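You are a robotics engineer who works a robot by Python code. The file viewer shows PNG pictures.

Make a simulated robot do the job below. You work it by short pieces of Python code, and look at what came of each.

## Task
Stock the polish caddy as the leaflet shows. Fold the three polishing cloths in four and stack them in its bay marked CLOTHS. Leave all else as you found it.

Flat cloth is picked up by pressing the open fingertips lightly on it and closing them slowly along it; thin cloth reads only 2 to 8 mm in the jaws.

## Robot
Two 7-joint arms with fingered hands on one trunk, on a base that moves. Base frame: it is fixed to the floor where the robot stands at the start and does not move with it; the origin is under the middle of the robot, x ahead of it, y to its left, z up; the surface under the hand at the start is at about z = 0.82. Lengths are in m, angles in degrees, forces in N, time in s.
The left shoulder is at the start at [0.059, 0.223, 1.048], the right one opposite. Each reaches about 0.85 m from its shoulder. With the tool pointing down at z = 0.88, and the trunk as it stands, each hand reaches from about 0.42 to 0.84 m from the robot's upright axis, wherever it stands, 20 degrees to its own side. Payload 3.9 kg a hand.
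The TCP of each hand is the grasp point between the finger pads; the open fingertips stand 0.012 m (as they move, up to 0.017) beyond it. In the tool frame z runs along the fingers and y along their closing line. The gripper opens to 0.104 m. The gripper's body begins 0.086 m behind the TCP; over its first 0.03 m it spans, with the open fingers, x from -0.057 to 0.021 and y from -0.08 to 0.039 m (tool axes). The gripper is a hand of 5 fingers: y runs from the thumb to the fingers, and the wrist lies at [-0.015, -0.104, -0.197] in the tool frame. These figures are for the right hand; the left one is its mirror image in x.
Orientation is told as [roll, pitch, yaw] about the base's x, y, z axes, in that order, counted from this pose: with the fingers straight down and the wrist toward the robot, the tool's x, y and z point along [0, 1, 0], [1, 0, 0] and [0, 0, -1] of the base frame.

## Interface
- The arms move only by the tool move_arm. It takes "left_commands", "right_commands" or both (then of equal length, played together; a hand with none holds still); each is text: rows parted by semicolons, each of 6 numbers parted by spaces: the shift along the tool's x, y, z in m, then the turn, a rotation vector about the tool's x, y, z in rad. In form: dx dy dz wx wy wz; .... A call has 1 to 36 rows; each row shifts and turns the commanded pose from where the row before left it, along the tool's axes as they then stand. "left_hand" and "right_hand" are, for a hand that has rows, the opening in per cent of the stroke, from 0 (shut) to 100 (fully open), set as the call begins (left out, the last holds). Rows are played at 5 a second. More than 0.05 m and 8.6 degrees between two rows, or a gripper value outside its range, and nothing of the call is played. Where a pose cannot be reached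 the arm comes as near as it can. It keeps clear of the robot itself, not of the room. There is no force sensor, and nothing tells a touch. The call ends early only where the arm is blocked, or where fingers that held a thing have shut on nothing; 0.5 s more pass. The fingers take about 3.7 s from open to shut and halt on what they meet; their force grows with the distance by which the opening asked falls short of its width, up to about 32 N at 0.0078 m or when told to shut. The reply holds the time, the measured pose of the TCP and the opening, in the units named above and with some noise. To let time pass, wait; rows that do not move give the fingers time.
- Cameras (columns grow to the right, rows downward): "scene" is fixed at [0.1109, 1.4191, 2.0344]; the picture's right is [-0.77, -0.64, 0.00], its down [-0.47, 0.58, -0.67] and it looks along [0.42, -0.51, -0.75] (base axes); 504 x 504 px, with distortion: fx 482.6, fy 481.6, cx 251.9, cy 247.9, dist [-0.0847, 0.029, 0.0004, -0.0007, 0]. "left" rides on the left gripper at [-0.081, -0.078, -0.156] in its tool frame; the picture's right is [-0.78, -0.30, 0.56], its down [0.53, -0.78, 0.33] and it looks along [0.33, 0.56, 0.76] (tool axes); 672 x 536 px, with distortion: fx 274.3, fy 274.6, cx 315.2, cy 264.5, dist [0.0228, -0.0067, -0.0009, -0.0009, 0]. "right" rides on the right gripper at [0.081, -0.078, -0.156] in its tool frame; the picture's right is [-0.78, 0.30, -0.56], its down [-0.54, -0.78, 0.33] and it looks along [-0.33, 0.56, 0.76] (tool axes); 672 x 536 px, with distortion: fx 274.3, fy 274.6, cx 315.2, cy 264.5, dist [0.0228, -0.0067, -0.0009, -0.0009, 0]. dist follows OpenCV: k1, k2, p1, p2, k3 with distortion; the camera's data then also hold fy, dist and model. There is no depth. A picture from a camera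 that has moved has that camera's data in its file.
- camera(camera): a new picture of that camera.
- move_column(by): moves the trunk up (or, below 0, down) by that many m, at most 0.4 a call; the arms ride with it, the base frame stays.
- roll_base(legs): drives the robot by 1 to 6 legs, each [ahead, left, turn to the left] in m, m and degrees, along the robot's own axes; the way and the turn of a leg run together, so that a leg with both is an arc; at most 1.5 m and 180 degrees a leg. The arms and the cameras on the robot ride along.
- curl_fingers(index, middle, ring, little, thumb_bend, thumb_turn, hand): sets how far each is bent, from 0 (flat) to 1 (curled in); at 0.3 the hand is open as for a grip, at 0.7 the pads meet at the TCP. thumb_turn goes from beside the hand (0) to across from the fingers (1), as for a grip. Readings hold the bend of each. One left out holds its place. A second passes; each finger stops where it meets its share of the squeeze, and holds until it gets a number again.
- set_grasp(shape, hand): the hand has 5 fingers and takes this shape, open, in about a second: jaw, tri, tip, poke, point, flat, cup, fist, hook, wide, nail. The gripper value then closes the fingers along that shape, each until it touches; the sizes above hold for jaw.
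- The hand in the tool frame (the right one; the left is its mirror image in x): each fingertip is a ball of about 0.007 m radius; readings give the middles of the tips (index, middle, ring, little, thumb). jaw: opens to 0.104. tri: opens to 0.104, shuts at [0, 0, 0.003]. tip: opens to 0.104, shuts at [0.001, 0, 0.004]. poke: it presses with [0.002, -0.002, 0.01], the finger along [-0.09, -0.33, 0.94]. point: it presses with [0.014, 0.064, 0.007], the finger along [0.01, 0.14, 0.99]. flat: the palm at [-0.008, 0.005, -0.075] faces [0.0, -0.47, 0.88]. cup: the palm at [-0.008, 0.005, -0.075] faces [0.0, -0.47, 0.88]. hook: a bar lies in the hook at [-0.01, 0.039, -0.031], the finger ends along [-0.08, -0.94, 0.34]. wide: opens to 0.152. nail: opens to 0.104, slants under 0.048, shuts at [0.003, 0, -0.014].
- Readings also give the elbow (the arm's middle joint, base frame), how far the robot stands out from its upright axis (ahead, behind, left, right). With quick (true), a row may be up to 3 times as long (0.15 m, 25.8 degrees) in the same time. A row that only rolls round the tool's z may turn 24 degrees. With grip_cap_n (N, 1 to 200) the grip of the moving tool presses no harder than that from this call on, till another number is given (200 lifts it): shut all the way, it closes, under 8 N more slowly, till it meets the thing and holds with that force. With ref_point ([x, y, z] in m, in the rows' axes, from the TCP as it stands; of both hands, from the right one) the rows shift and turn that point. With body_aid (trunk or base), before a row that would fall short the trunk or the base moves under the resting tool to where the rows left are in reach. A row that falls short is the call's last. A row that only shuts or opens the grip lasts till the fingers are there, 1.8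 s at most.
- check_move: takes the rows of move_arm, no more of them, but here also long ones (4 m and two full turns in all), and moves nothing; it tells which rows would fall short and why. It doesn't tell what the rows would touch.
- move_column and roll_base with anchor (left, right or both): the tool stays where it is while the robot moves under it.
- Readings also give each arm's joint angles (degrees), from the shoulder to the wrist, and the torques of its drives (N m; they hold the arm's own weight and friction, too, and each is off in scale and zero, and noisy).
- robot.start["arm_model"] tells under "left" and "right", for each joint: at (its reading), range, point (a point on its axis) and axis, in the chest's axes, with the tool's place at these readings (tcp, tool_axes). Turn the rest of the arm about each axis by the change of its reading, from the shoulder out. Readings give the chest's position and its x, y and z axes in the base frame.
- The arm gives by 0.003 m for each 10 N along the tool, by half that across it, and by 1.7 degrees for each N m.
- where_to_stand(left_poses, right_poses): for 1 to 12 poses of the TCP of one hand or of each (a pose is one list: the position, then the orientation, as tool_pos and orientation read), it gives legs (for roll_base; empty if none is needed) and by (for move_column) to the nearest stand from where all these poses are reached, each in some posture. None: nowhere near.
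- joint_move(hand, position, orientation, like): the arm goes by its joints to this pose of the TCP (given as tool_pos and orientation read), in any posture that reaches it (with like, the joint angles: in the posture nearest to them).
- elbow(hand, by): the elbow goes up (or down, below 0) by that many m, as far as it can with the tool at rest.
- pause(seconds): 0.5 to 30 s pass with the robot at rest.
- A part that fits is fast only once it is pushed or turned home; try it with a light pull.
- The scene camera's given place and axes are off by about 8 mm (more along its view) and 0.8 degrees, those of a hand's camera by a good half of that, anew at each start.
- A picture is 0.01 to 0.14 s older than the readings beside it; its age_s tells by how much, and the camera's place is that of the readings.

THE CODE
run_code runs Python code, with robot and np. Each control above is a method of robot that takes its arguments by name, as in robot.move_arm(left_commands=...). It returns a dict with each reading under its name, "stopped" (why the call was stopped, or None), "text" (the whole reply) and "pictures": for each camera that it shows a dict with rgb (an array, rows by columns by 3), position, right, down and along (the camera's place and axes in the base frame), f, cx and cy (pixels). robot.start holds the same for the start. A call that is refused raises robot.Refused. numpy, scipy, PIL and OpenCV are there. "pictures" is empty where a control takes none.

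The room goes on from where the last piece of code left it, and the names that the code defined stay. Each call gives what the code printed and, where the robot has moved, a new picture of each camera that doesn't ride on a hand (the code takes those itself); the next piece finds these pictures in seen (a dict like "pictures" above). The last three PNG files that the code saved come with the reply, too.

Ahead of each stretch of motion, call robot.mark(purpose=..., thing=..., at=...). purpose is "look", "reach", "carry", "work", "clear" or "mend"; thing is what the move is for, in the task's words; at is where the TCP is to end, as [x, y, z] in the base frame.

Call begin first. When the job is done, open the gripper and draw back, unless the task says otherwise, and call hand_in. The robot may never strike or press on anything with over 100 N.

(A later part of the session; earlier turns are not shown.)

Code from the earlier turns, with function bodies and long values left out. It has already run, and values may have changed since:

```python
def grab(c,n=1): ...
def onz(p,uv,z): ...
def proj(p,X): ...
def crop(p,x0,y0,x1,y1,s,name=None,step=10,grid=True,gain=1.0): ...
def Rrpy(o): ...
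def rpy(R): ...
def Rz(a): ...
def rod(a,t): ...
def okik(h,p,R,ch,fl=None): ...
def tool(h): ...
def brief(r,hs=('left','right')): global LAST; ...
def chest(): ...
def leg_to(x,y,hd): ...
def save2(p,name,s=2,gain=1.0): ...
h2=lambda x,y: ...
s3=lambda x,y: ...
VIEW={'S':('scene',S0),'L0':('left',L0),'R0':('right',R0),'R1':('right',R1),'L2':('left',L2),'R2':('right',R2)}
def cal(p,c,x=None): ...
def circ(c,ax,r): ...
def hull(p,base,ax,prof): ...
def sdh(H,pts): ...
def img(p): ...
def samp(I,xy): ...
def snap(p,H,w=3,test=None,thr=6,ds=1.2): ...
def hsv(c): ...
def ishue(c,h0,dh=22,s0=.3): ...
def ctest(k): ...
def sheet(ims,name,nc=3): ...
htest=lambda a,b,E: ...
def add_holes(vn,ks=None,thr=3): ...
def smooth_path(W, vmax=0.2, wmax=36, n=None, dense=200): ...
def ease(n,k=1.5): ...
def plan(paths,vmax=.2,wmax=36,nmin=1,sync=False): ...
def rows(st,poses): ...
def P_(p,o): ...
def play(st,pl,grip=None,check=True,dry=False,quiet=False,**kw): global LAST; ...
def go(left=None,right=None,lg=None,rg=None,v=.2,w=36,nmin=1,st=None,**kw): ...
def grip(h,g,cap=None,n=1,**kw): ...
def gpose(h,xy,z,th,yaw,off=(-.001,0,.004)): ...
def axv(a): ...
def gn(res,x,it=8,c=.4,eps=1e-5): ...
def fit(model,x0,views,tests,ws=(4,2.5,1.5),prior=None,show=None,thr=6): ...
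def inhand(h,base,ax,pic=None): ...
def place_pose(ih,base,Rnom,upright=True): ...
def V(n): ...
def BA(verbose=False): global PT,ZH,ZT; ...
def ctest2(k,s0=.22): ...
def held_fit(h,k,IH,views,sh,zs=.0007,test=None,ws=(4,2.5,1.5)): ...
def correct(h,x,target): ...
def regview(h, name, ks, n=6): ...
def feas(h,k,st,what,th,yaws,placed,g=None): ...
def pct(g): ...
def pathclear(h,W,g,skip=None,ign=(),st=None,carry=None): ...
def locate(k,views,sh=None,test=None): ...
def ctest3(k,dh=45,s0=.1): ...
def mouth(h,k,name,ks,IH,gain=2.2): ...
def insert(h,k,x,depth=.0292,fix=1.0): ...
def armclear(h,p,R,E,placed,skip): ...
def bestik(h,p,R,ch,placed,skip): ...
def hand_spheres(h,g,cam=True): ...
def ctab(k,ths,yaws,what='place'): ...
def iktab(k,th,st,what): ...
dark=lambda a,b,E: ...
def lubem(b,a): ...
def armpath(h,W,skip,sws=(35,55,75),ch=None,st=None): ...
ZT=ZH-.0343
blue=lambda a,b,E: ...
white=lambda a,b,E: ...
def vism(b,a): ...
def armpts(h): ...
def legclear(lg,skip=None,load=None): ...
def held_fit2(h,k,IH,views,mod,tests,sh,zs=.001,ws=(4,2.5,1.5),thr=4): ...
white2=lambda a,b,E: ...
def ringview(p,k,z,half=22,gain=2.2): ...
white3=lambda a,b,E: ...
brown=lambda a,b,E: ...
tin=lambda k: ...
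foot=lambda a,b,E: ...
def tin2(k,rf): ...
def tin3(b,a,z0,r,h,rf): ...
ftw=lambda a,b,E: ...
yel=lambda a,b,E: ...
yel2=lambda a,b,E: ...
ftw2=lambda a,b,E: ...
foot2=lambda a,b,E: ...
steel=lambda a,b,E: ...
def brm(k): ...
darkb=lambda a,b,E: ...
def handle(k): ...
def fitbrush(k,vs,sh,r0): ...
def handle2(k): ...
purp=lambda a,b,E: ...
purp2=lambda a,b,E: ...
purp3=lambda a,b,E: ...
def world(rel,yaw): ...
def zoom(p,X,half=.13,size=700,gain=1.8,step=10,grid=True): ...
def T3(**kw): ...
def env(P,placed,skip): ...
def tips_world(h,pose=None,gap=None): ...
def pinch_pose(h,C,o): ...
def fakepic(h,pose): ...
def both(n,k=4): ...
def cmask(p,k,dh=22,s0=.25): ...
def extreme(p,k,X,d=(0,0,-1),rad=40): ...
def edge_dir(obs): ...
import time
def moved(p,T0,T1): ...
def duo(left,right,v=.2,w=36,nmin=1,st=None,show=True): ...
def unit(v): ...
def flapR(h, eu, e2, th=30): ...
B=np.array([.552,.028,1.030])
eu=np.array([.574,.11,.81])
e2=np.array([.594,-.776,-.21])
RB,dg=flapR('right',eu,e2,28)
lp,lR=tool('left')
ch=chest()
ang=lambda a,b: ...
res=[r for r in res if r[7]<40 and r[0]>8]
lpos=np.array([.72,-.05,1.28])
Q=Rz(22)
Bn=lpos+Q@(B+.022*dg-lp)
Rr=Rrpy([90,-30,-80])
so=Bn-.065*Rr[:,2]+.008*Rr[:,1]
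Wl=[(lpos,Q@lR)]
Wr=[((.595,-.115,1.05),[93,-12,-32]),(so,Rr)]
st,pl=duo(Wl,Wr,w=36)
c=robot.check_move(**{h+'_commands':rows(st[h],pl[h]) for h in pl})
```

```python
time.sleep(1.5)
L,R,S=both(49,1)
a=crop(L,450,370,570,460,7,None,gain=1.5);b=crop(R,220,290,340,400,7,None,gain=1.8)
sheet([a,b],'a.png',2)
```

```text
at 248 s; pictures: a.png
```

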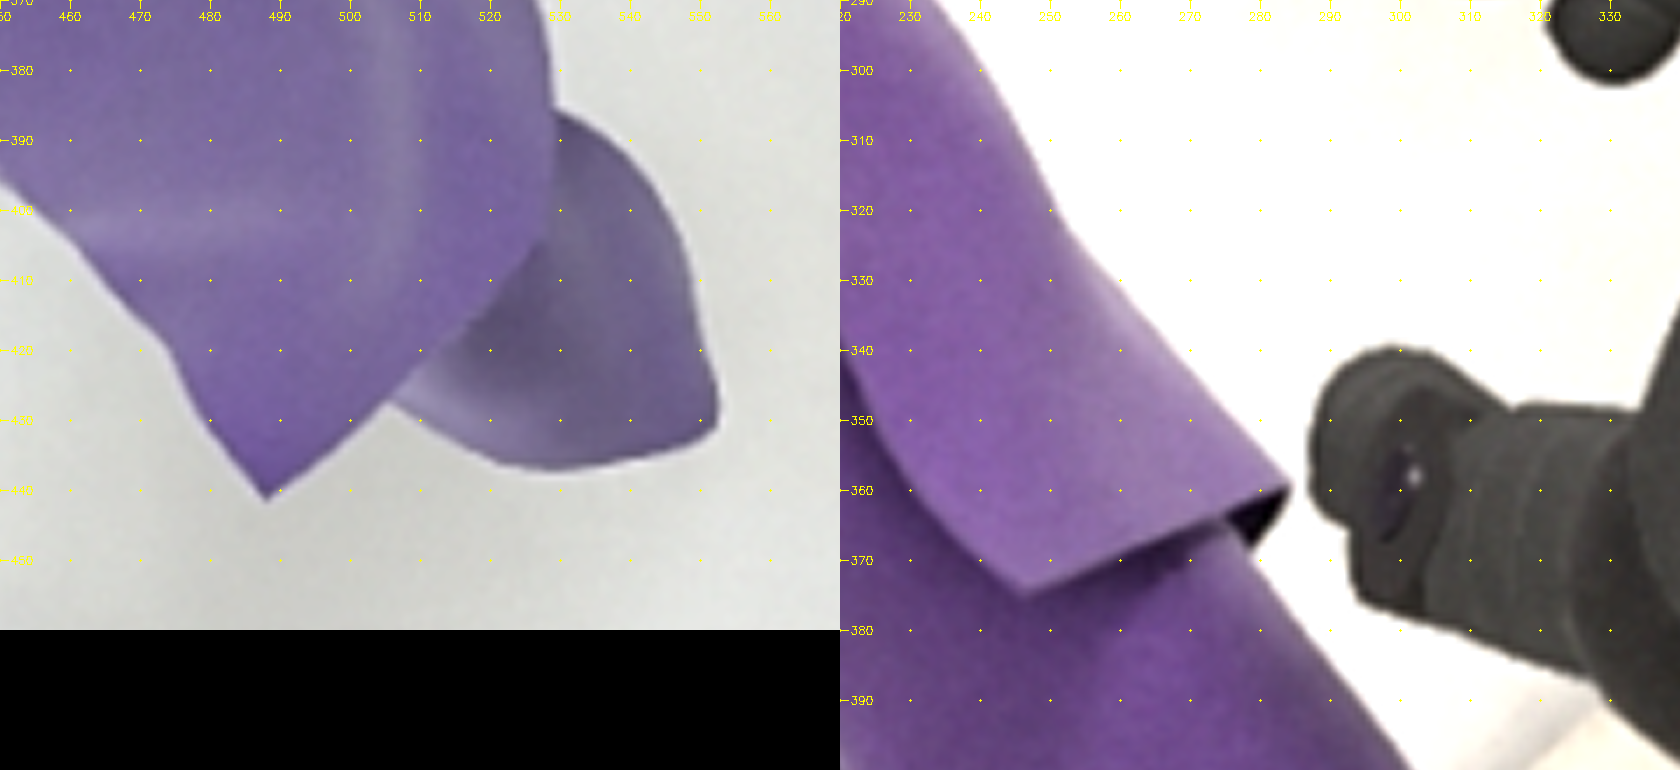

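```python
r=robot.pause(seconds=5);LAST=r
def tipdown(p,k,box):
    m=cmask(p,k,s0=.18);x0,y0,x1,y1=box;yy,xx=np.nonzero(m[y0:y1,x0:x1]);s=yy>=yy.max()-1;return np.array([xx[s].mean()+x0,yy.max()+y0+.8])
for i in range(10):
    VIEW['t']=('left',grab('left',1));print(tipdown(V('t'),'purple',(460,400,520,460)).round(1),end=' ')
L,R,S=both(49,1)
a=crop(L,450,370,570,460,7,None,gain=1.5);b=crop(R,220,290,340,400,7,None,gain=1.8)
sheet([a,b],'a.png',2)
```

```text
[502.5 442.8] [502.5 442.8] [502.5 442.8] [502.5 442.8] [502.5 442.8] [502.5 442.8] [502.1 442.8] [502.5 442.8] [502.5 442.8] [502.5 442.8]
at 253 s; pictures: scene, a.png
```

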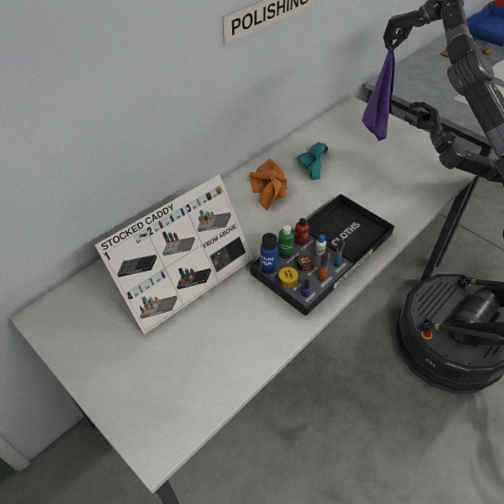

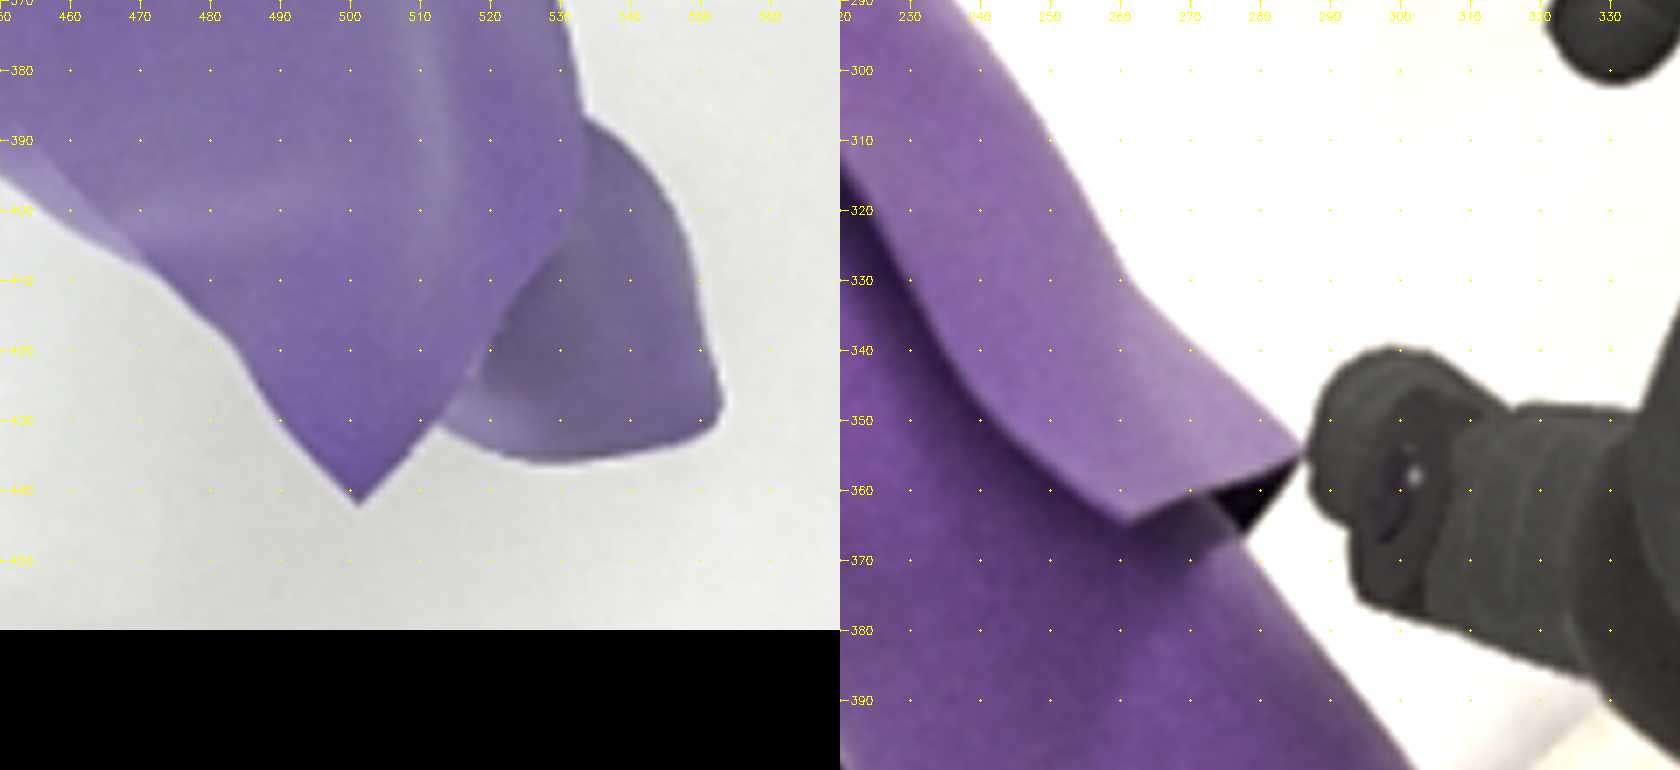

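```python
B=T3(L49=(501.3,442.5),R49=(260.8,365))
eu,a1=edge_dir([(L,np.array([501.3,442.5]),np.array([489,430.])),(R,np.array([260.8,365]),np.array([242,349.]))])
e2,a2=edge_dir([(L,np.array([501.3,442.5]),np.array([516,427.])),(R,np.array([260.8,365]),np.array([286,355.]))])
print(eu,a1,e2,a2,ang(eu,e2))
RB,dg=flapR('right',eu,e2,28);print(RB,rpy(RB),dg)
Cp=B+.022*dg
Rr=Rrpy([90,-30,-86])
for d in(.06,.03,0):
    pp=Cp-(.0035+d)*Rr[:,2]+.008*Rr[:,1];T=tips_world('right',(pp,Rr),.03)
    print(d,((T-B)@RB).round(3).tolist(),proj(L,T).round().tolist(),okik('right',pp,Rr,chest(),0))
```

```text
[ 0.6606 -0.0753  1.0279] [[-0.8, -0.3], [0.9, -0.3]]
[0.467  0.2001 0.8613] 57.83241618356434 [ 0.7062 -0.6424 -0.2977] 84.73175348805954 93.16610686493343
[[ 0.0921 -0.4945  0.8643]
 [ 0.4605 -0.7484 -0.4772]
 [ 0.8828  0.442   0.1588]] [ 100.197   -26.2313 -123.452 ] [ 0.8535 -0.3217  0.41  ]
0.06 [[0.01, 0.058, -0.013], [-0.009, 0.057, -0.011], [-0.001, 0.021, -0.036]] [[544.0, 505.0], [563.0, 505.0], [508.0, 495.0]] 14.380913059978752
0.03 [[0.014, 0.042, 0.011], [-0.005, 0.041, 0.014], [0.002, 0.005, -0.011]] [[531.0, 459.0], [549.0, 460.0], [499.0, 456.0]] 18.005452868131954
0 [[0.017, 0.025, 0.036], [-0.001, 0.025, 0.039], [0.006, -0.012, 0.013]] [[520.0, 419.0], [536.0, 421.0], [491.0, 421.0]] 21.60185789939449
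at 253 s; pictures: none, as the robot has not moved
```

```python
Rr=Rrpy([90,-30,-91]);g=.03
def by_thumb(h,Tw,R,g): return Tw-R@np.array([0,-(g/2+.007),.003])
Fd=np.c_[np.cross(RB[:,1],dg),RB[:,1],dg]
p1=by_thumb('right',B+Fd@[0,-.015,-.022],Rr,g);p2=by_thumb('right',B+Fd@[-.001,-.011,.016],Rr,g)
print(p1,p2,okik('right',p1,Rr,chest(),0),okik('right',p2,Rr,chest(),0))
go(right=[(p1,Rr),(p2,Rr)],rg=pct(g),v=.07)
L,R,S=both(50,1)
a=crop(L,450,370,600,500,6,None,gain=1.5);b=crop(R,220,260,370,390,6,None,gain=1.8)
sheet([a,b],'a.png',2)
```

```text
[ 0.6459 -0.076   1.0232] [ 0.6765 -0.0918  1.0398] 12.36010531855382 16.94066936323246
t 255.3 stopped: None base [0.105, -0.0507, -5.0] chest [0.0898, -0.0471, 1.1795]
  right [ 0.6766 -0.0913  1.0398] [ 89.9 -30.1 -90.7] gap 0.0286 q [36.8, -4.5, -57.9, 82.5, -79.5, -85.6, 141.5] el [0.306, -0.247, 0.918]
  NOTE ["right joints allow a turn about the tool's z of: [30.0, -250.0]"]
at 256 s; pictures: scene, a.png
```

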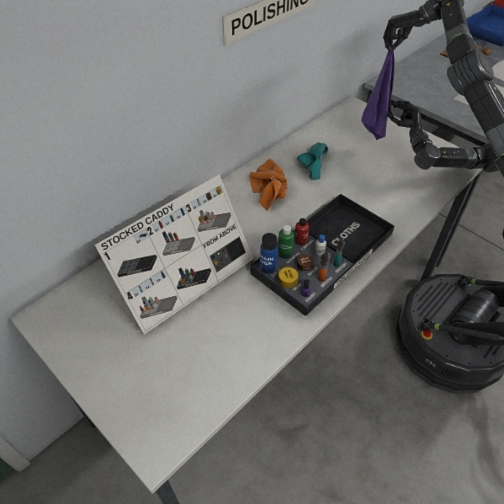

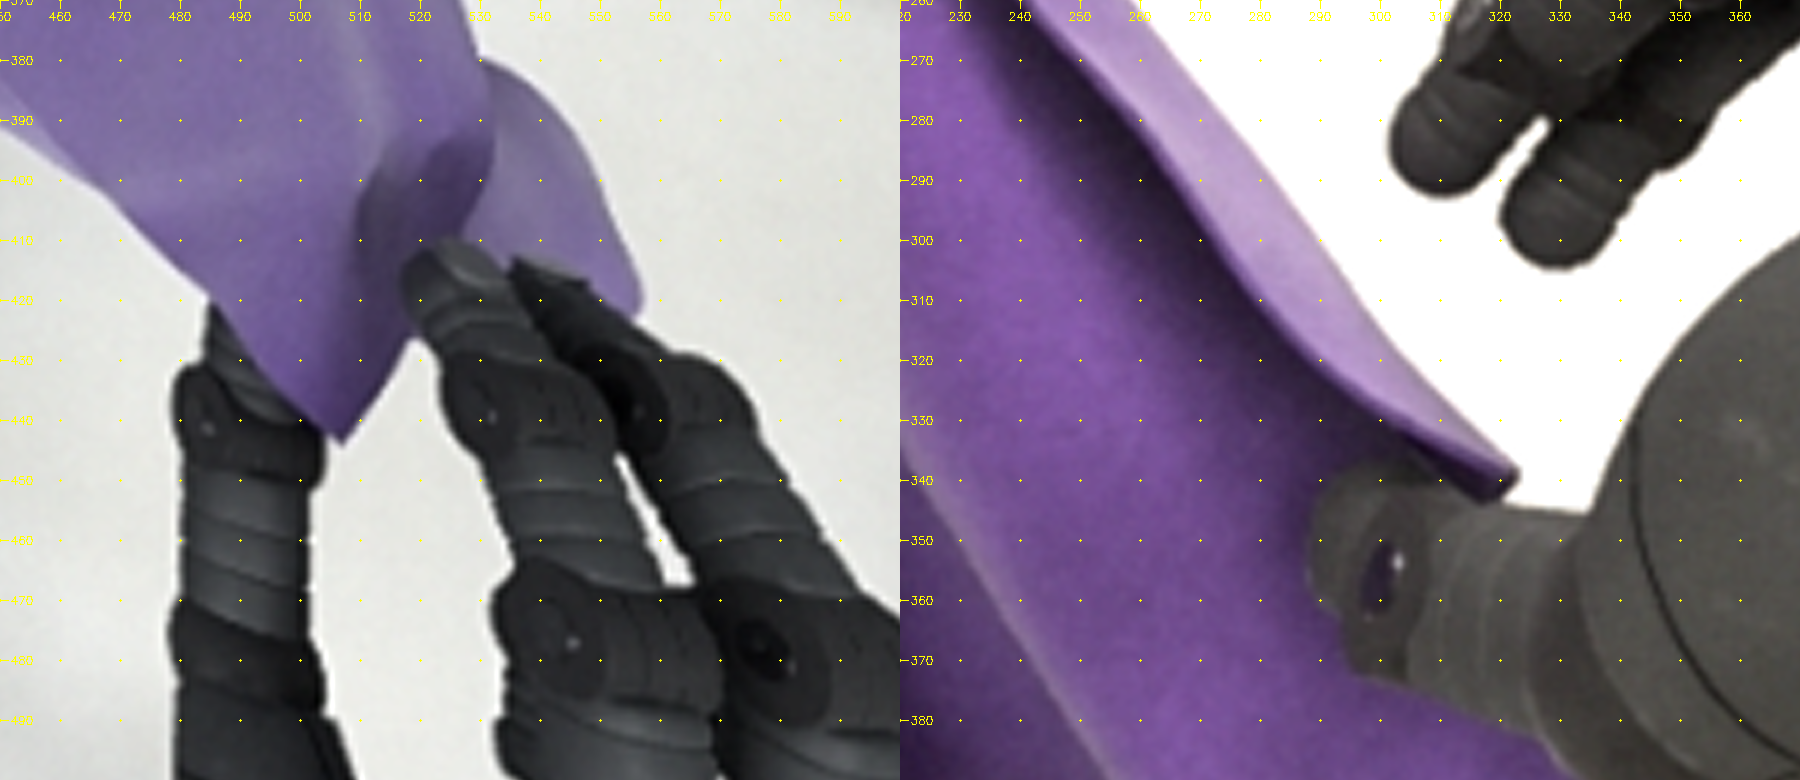

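```python
grip('right',0,cap=20)
L,R,S=both(51,1)
a=crop(L,450,370,600,500,6,None,gain=1.5);b=crop(R,220,260,370,390,6,None,gain=1.8)
sheet([a,b],'a.png',2)
print(np.linalg.norm(tool('left')[0]-tool('right')[0]))
```

```text
t 258.4 stopped: None base [0.105, -0.0507, -5.0] chest [0.0898, -0.0471, 1.1795]
  right [ 0.6766 -0.0912  1.0399] [ 90.  -30.1 -90.7] gap 0.0 q [36.8, -4.6, -57.9, 82.4, -79.5, -85.6, 141.5] el [0.306, -0.247, 0.918]
  NOTE ["right joints allow a turn about the tool's z of: [30.0, -250.0]"]
  tips [[0.0076, 0.0019, 0.0038], [-0.0102, 0.0041, 0.006], [-0.025, -0.0068, -0.0605], [-0.0366, -0.0072, -0.0665], [-0.0003, -0.0083, 0.0036]] bend [0.7, 0.7, 0.99, 1.0, 0.7, 1.0]
0.24753430652202274
at 259 s; pictures: scene, a.png
```

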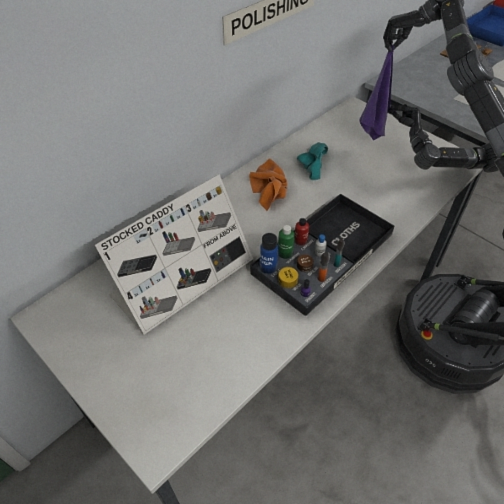

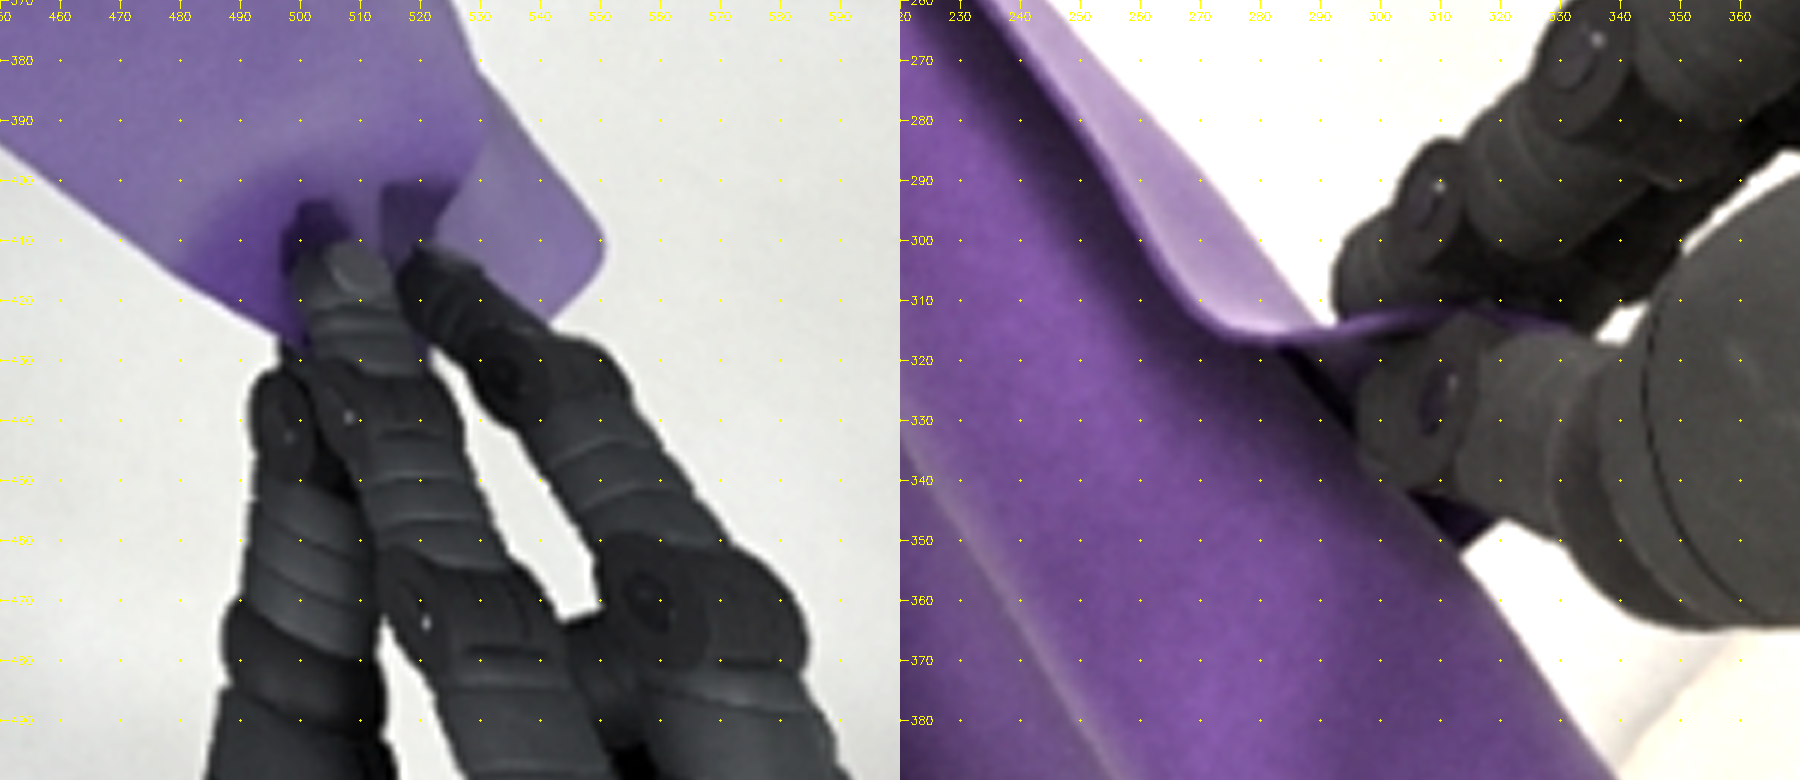

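```python
def UV(u,v,h):
    b=LAST['robot x, y, heading'];return Rz(b[2])@np.array([u,v,0])+[b[0],b[1],ZT+h]
def toUV(X):
    b=LAST['robot x, y, heading'];return (np.array(X)-[b[0],b[1],ZT])@Rz(b[2])
RO={'left':-15,'right':30}
def pair(u,h,pi,hw=.128,v0=0,ro=None):
    ro=ro or RO;hd=LAST['robot x, y, heading'][2]
    return {k:pinch_pose(k,UV(u,v0+s*hw,h),[ro[k],pi,hd]) for k,s in(('left',1),('right',-1))}
def vis(h,pose,X):
    p=fakepic(h,pose);uv=proj(p,X);ok=((X-p['position'])@p['along']>0.03) and 5<uv[0]<667 and 5<uv[1]<531
    oc=(uv[0]<365 and uv[1]>200 and h=='left') or (uv[0]>265 and uv[1]>200 and h=='right')
    return (uv.round().astype(int).tolist(),'ok' if ok and not oc else 'hand' if ok else 'out')
ch=chest()
for u,h,pi in[(.36,.32,-15),(.40,.32,-15),(.5,.22,-10),(.66,.11,-10),(.58,.115,0),(.58,.115,-10),(.5,.075,0),(.5,.075,-15),(.445,.02,-25)]:
    P=pair(u,h,pi);print(u,h,pi,[round(okik(k,*P[k],ch,0)) for k in P],[vis(k,P[k],UV(.425,s*.15,0)) for k in P for s in(1,-1)])
```

```text
0.36 0.32 -15 [-99, -99] [([375, 393], 'ok'), ([563, 318], 'ok'), ([136, 351], 'ok'), ([304, 412], 'hand')]
0.4 0.32 -15 [5, 4] [([385, 420], 'ok'), ([589, 341], 'ok'), ([117, 373], 'ok'), ([296, 440], 'hand')]
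0.5 0.22 -10 [23, 23] [([394, 475], 'ok'), ([696, 366], 'out'), ([34, 397], 'ok'), ([282, 495], 'hand')]
0.66 0.11 -10 [30, 30] [([517, 958], 'out'), ([1687, 810], 'out'), ([-431, 652], 'out'), ([139, 1006], 'out')]
0.58 0.115 0 [30, 30] [([409, 570], 'out'), ([883, 411], 'out'), ([-95, 434], 'out'), ([257, 591], 'out')]
0.58 0.115 -10 [30, 30] [([420, 633], 'out'), ([1022, 450], 'out'), ([-164, 458], 'out'), ([240, 655], 'out')]
0.5 0.075 0 [30, 30] [([353, 444], 'hand'), ([791, 274], 'out'), ([-44, 325], 'out'), ([299, 455], 'hand')]
0.5 0.075 -15 [24, 27] [([356, 477], 'hand'), ([871, 281], 'out'), ([-96, 335], 'out'), ([291, 487], 'hand')]
0.445 0.02 -25 [19, 23] [([304, 368], 'hand'), ([806, 147], 'out'), ([-64, 232], 'out'), ([328, 368], 'hand')]
at 259 s; pictures: none, as the robot has not moved
```

```python
V0=-.02
P=pair(.44,.335,-12,hw=.127,v0=V0)
Wl=[((.655,.02,1.235),[-2,-12,12]),P['left']]
Wr=[((.635,-.16,1.11),[68,-22,-45]),P['right']]
st,pl=duo(Wl,Wr,w=36)
c=robot.check_move(**{h+'_commands':rows(st[h],pl[h]) for h in pl});print(c['text'])
print(P)
```

```text
dist [242, 232, 224, 220, 220, 220, 218, 219, 222, 227, 235, 244, 252, 257]
clear 128 rows 14
{'left': [9, 8, 9, 10, 11, 14, 16, 19, 22, 25, 26, 21, 18, 16], 'right': [19, 24, 29, 30, 25, 20, 16, 14, 13, 12, 13, 13, 14, 15]}
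every row is in reach
left fingertips at the last pose, as now bent (base frame): [[0.551, 0.007, 1.16], [0.551, 0.024, 1.155], [0.539, 0.059, 1.215], [0.539, 0.072, 1.216], [0.545, 0.016, 1.156]]
right fingertips at the last pose, as now bent (base frame): [[0.532, -0.228, 1.16], [0.535, -0.243, 1.151], [0.509, -0.289, 1.201], [0.51, -0.302, 1.199], [0.523, -0.234, 1.154]]
{'left': (array([0.552 , 0.0185, 1.1605]), array([[ 0.1378,  0.9744,  0.1775],
       [ 0.9576, -0.0853, -0.2753],
       [-0.2532,  0.2079, -0.9448]])), 'right': (array([ 0.5297, -0.2372,  1.1602]), array([[-0.0281,  0.9744,  0.2229],
       [ 0.8718, -0.0853,  0.4824],
       [ 0.4891,  0.2079, -0.8471]]))}
at 259 s; pictures: scene
```

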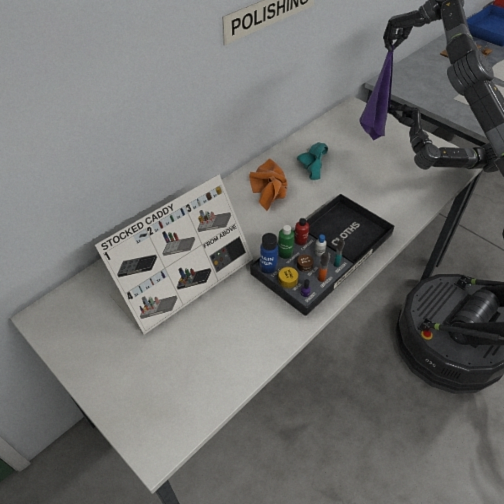

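```python
robot.mark(purpose='work',thing='purple polishing cloth (spread it)',at=[float(v) for v in P['right'][0]])
play(st,pl)
time.sleep(1.5)
L,R,S=both(52,1)
save2(L,'a.png',1.5);save2(R,'b.png',1.5);crop(S,330,30,504,210,5,'c.png')
```

```text
t 263.1 stopped: None base [0.105, -0.0507, -5.0] chest [0.089, -0.0476, 1.1779]
  left [0.5512 0.0171 1.1611] [-14.9 -12.   -4.8] gap 0.0 q [125.2, 49.6, -95.7, 127.6, 71.9, -70.7, 88.7] el [0.359, 0.391, 1.299]
  right [ 0.5299 -0.2353  1.1599] [ 30.4 -12.2  -5.3] gap 0.0 q [67.0, 53.2, -31.4, 129.5, 67.0, -82.8, 69.9] el [0.278, -0.545, 1.106]
  NOTE ["left joints allow a turn about the tool's z of: [230.0, -140.0]", "right joints allow a turn about the tool's z of: [110.0, -220.0]"]
at 265 s; pictures: scene, a.png, b.png, c.png
```

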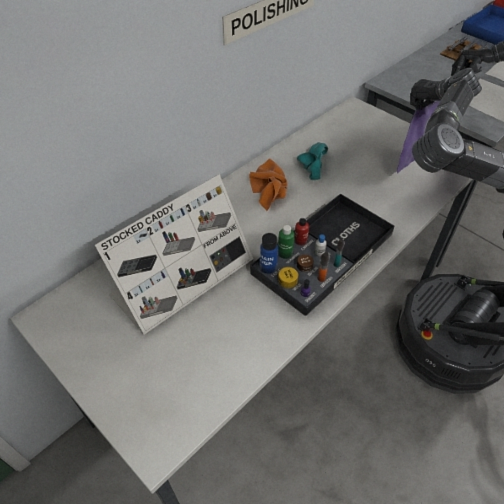

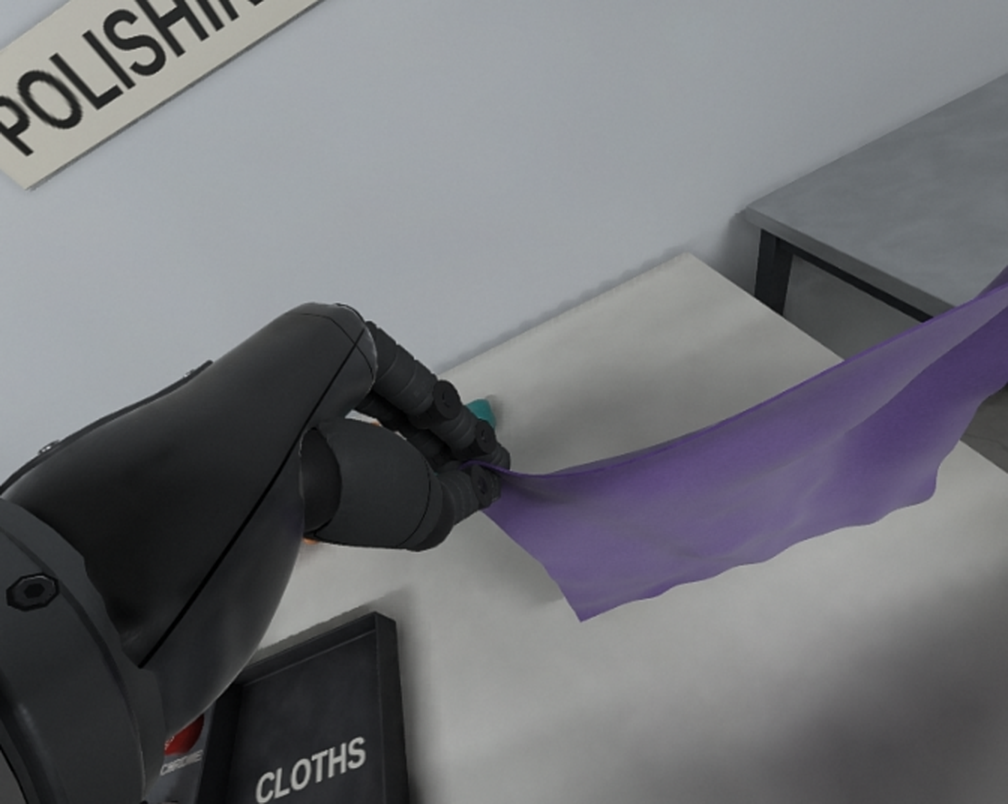

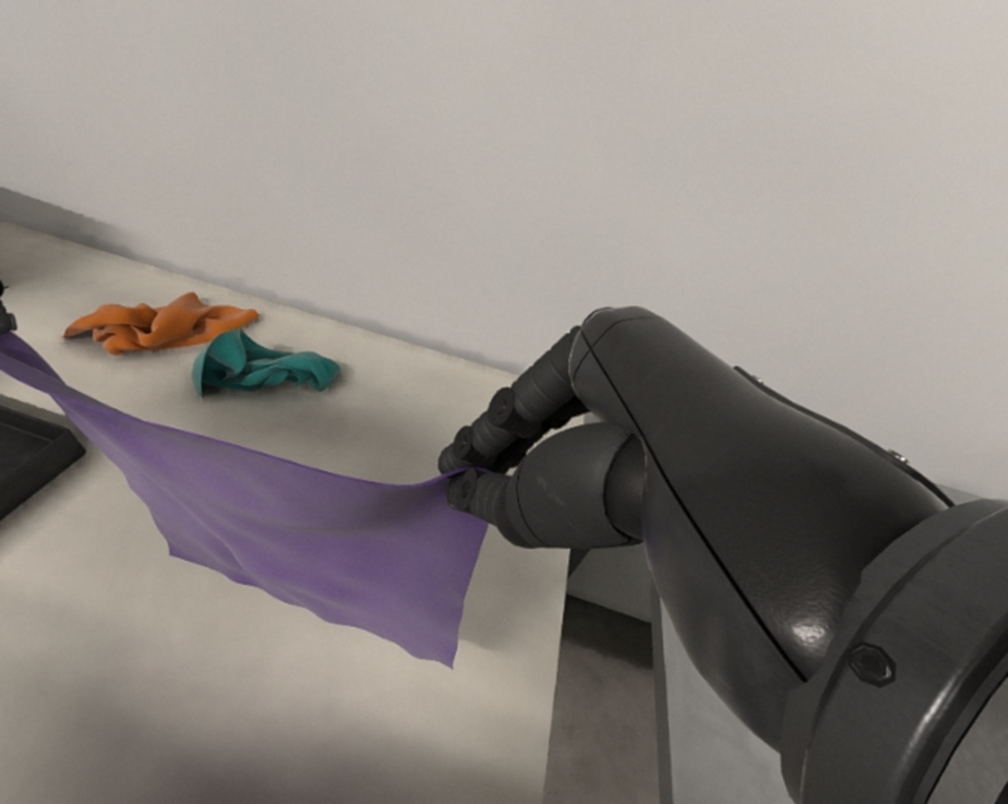

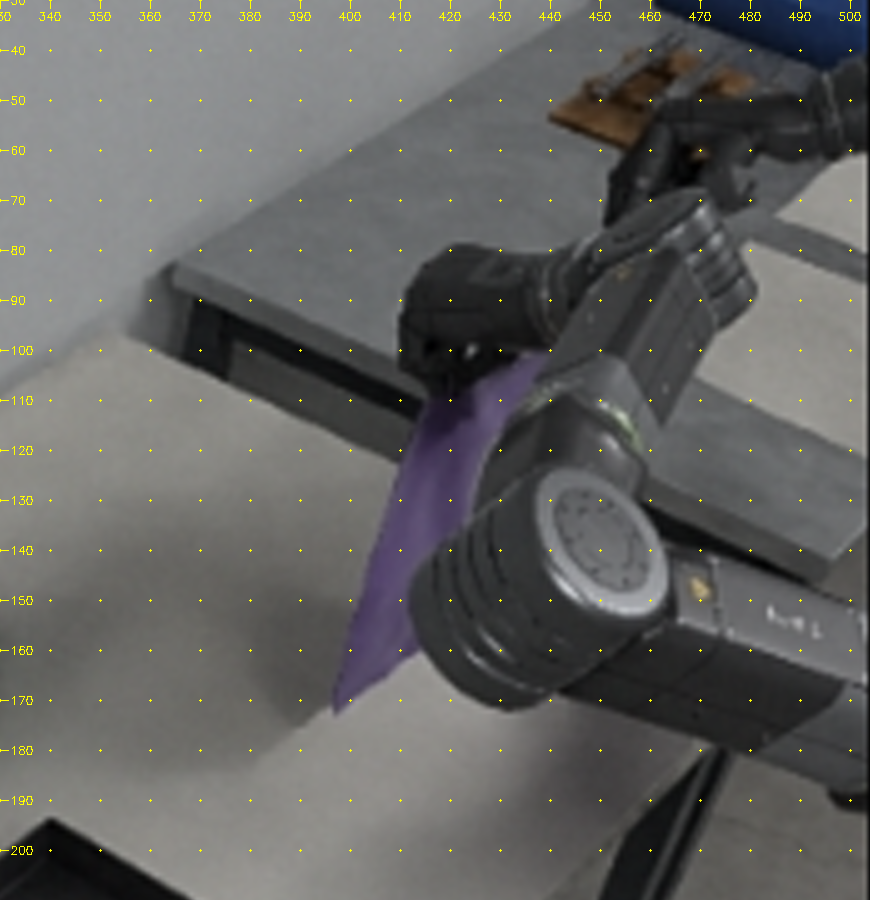

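```python
f=lambda x,y,s=1.5:((x+.5)/s-.5,(y+.5)/s-.5)
c1=T3(L52=f(581,622),R52=f(170,555));c2=T3(L52=f(933,499),R52=f(453,668))
print(toUV(c1),toUV(c2),np.linalg.norm(c1-c2),[toUV(tool(h)[0]) for h in('left','right')])
print(LAST['left_joint torques'],LAST['right_joint torques'])
```

```text
[0.5553 0.0276 0.878 ] [[-0.0, -0.0], [-0.0, 0.0]]
[ 0.5176 -0.2612  0.8981] [[-0.7, -0.7], [-0.2, 0.8]]
[0.4418 0.1172 0.0558] [ 0.4294 -0.1737  0.0759] 0.29189793952819126 [array([0.4386, 0.1065, 0.3389]), array([ 0.4393, -0.1469,  0.3375])]
[11.92, -2.86, 5.18, -2.95, -0.83, 0.3, -0.22] [10.63, 2.51, 6.19, -1.99, -0.56, 0.67, 0.0]
at 265 s; pictures: none, as the robot has not moved
```

```python
def pair2(u,h,pi,off=(0,0),hw=.128,v0=None,ro=None):
    v0=V0 if v0 is None else v0;a=pair(u,h,pi,hw,v0,ro);b=pair(u+off[0],h+off[1],pi,hw,v0,ro);return a['left'],b['right']
W=[pair2(.505,.268,-8,(0,-.02)),pair2(.70,.115,0,(-.014,-.014))]
st,pl=duo([w[0] for w in W],[w[1] for w in W],v=.15)
robot.mark(purpose='work',thing='purple polishing cloth (first fold)',at=[float(v) for v in pair2(.48,.015,-20)[1][0]])
play(st,pl)
L,R,S=both(53,1)
W=[pair2(.62,.115,-4,(0,-.018)),pair2(.545,.085,-8,(.012,-.014))]
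st,pl=duo([w[0] for w in W],[w[1] for w in W],v=.13)
save2(L,'a.png',1.2);save2(R,'b.png',1.2);crop(S,330,60,504,240,5,'c.png')
```

```text
dist [254, 256, 257, 259, 260, 261, 261, 262, 262, 262, 261, 261, 260, 259]
clear 168 rows 14
{'left': [18, 20, 23, 27, 30, 30, 30, 30, 30, 30, 30, 30, 30, 30], 'right': [16, 17, 20, 24, 28, 30, 30, 30, 30, 30, 30, 30, 30, 30]}
t 268.8 stopped: None base [0.1049, -0.0507, -5.0] chest [0.0904, -0.0478, 1.1817]
  left [ 0.8124 -0.004   0.9398] [-15.3   0.   -5.2] gap 0.0 q [91.9, 21.2, -101.5, 55.8, 82.8, -42.4, 45.9] el [0.467, 0.244, 1.177]
  right [ 0.775  -0.2606  0.9246] [29.9  0.2 -4.9] gap 0.0 q [62.8, 25.6, -44.8, 60.0, 62.9, -56.1, 27.5] el [0.366, -0.425, 1.046]
  NOTE ["left joints allow a turn about the tool's z of: [50.0, -60.0]", "right joints allow a turn about the tool's z of: [70.0, -50.0]"]
dist [260, 260, 259, 259, 259, 259, 259, 259]
clear 173 rows 8
{'left': [30, 30, 30, 30, 30, 30, 30, 30], 'right': [30, 30, 30, 30, 30, 30, 30, 30]}
at 271 s; pictures: scene, a.png, b.png, c.png
```

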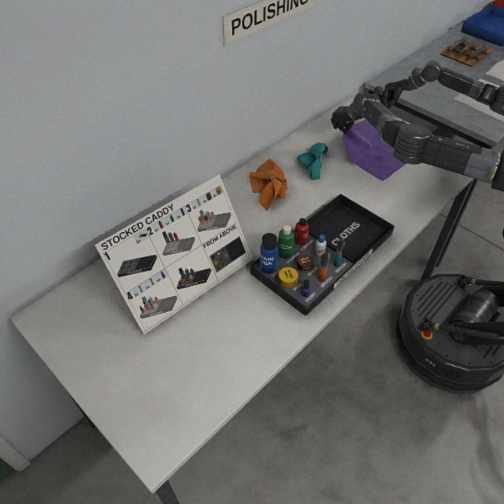

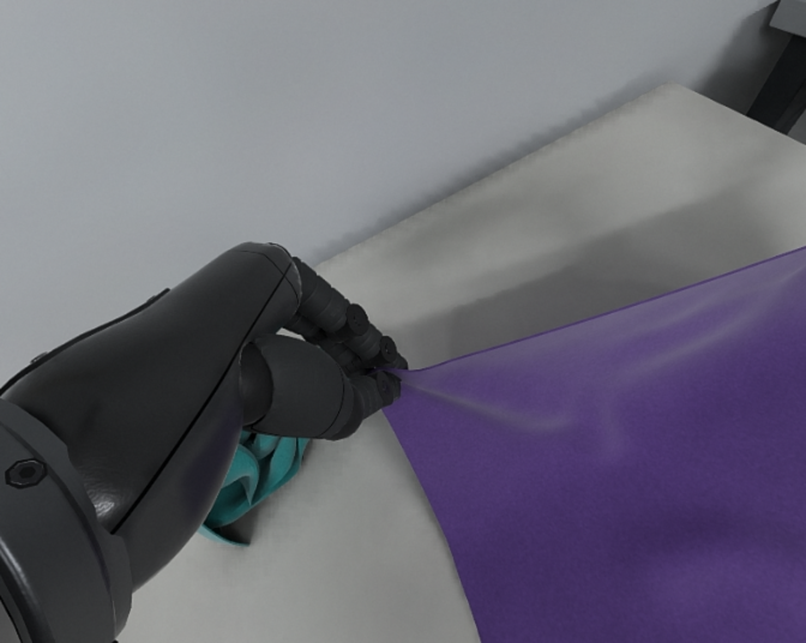

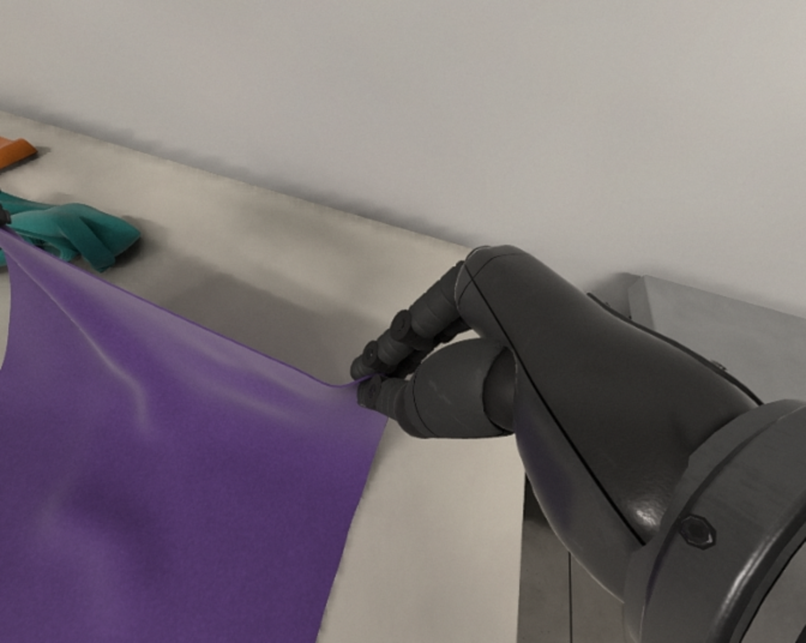

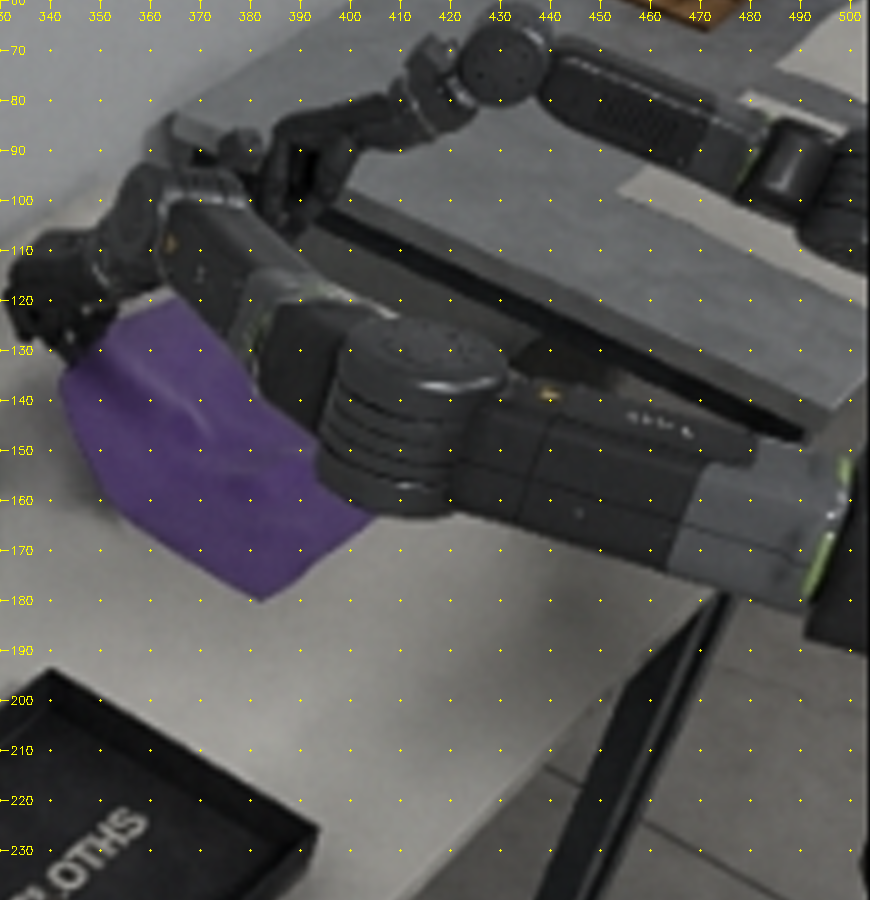

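```python
b1=onz(S,np.array([382.3,180.3]),ZT+.001);print(toUV(b1))
ub=toUV(np.ravel(b1))[0]
W=[pair2(ub+.155,.115,-4,(0,-.018)),pair2(ub+.075,.075,-8,(.014,-.012))]
st,pl=duo([w[0] for w in W],[w[1] for w in W],v=.13)
play(st,pl)
L,R,S=both(54,2)
save2(L,'a.png',1.5);save2(R,'b.png',1.5);crop(S,330,60,504,240,5,'c.png')
```

```text
[0.4867 0.1281 0.001 ]
dist [260, 259, 259, 259, 259, 259, 259, 259]
clear 173 rows 8
{'left': [30, 30, 30, 30, 30, 30, 30, 30], 'right': [30, 30, 30, 30, 30, 30, 30, 30]}
t 275.8 stopped: None base [0.105, -0.0507, -5.0] chest [0.0897, -0.0476, 1.179]
  left [0.6735 0.0087 0.9004] [-14.9  -7.7  -5.2] gap 0.0 q [91.4, 40.1, -108.5, 102.9, 37.6, -46.7, 93.6] el [0.426, 0.345, 1.169]
  right [ 0.6644 -0.2494  0.8886] [30.1 -8.1 -5. ] gap 0.0 q [42.3, 41.7, -43.9, 96.8, 48.0, -47.5, 47.8] el [0.264, -0.495, 0.994]
  NOTE ["left joints allow a turn about the tool's z of: [50.0, -130.0]", "right joints allow a turn about the tool's z of: [170.0, -120.0]"]
at 276 s; pictures: scene, a.png, b.png, c.png
```

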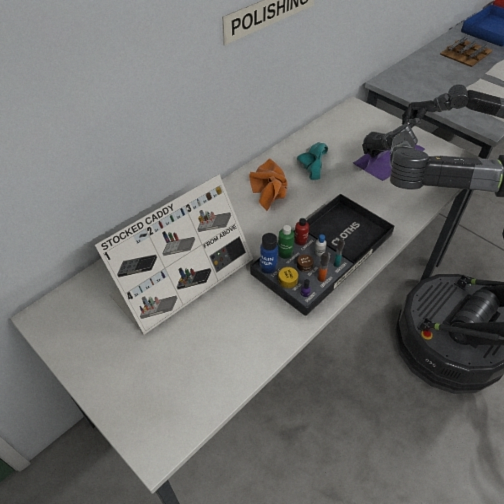

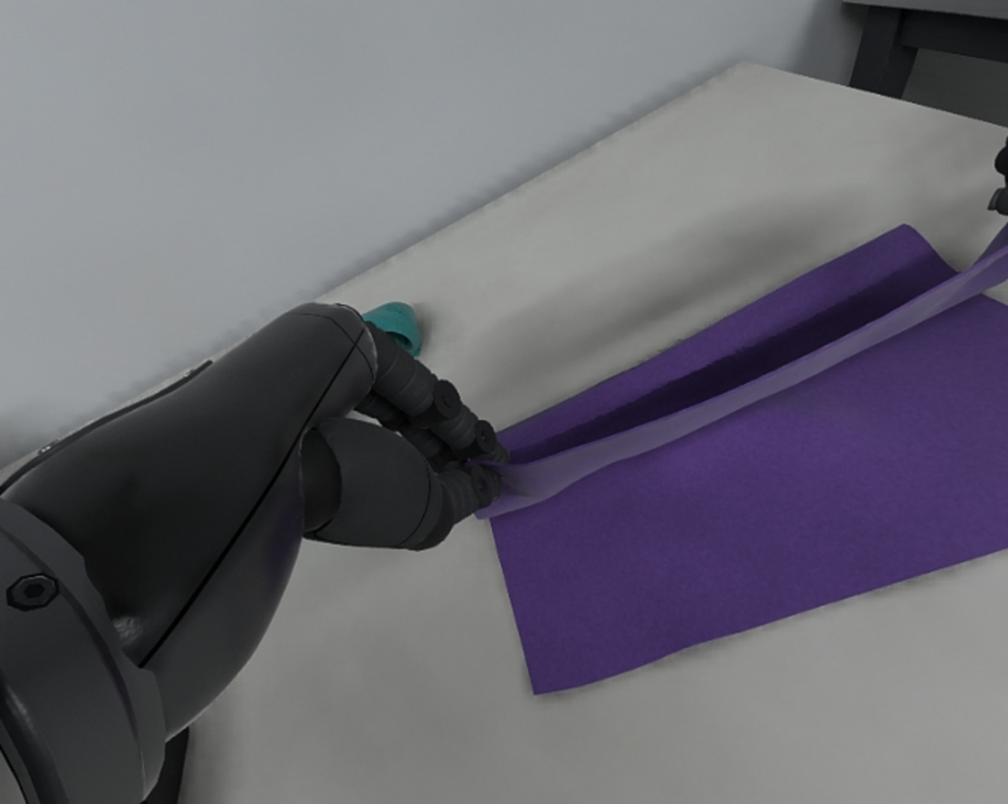

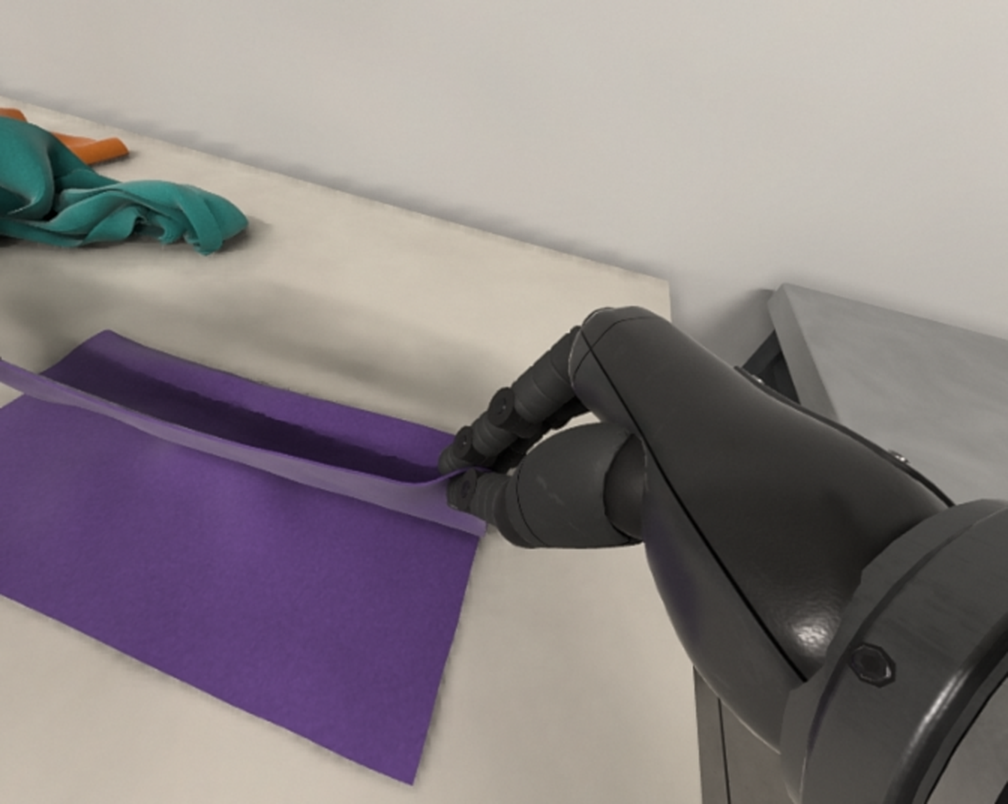

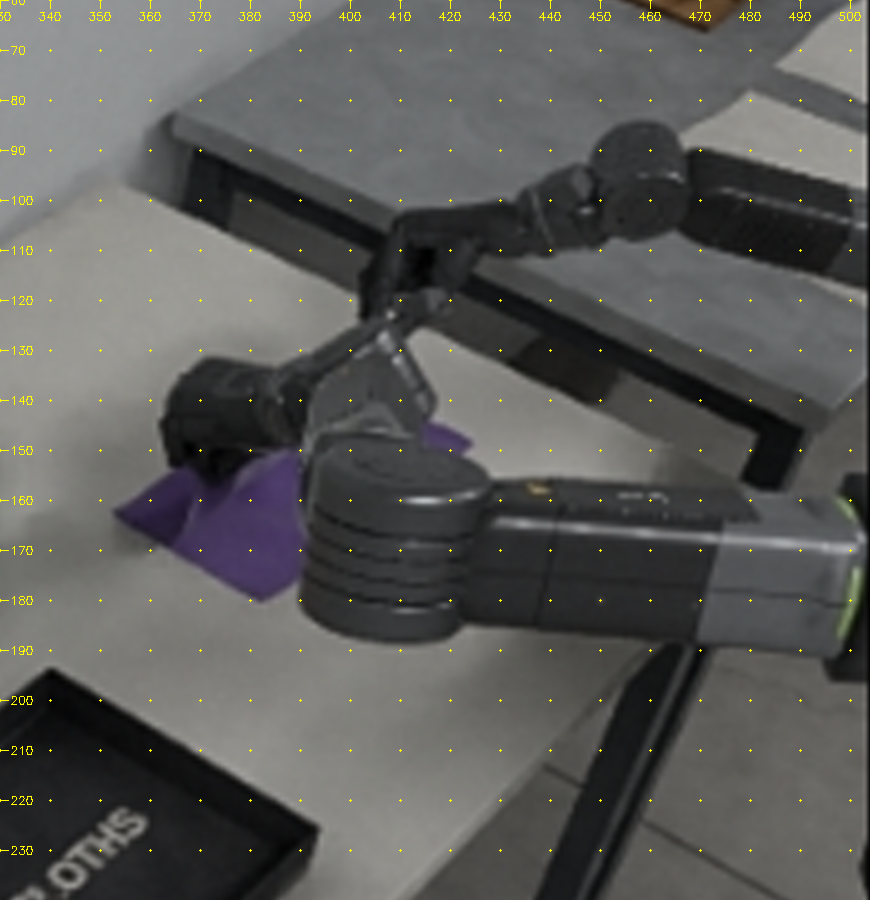

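```python
o=lambda p,uv,z=ZT+.001:toUV(np.ravel(onz(p,np.array(uv,float),z)))
b1=o(L,f(533.5,694));b2=o(R,f(413,785));print(b1,b2,np.linalg.norm(b1-b2),o(S,(424.5,148.5)),o(S,(382.3,180.3)))
print('crease',o(R,f(105,330),ZT+.006),o(L,f(905,224),ZT+.006))
print('sides',o(L,f(492,525)),o(R,f(477,540)))
a=crop(V('L54'),280,280,370,350,9,None,gain=2.2);b=crop(V('R54'),270,280,360,350,9,None,gain=2.2)
c=crop(V('L50'),470,390,560,460,9,None,gain=2.2);d=crop(V('L51'),470,390,560,460,9,None,gain=3)
sheet([a,b,c,d],'a.png',2)
```

```text
[0.4857 0.1298 0.001 ] [ 0.4735 -0.1659  0.001 ] 0.295954696814969 [ 0.4742 -0.1632  0.001 ] [0.4866 0.1281 0.001 ]
crease [0.6278 0.1243 0.006 ] [ 0.6363 -0.1752  0.006 ]
sides [0.5695 0.1248 0.001 ] [ 0.5748 -0.1623  0.001 ]
at 276 s; pictures: a.png
```

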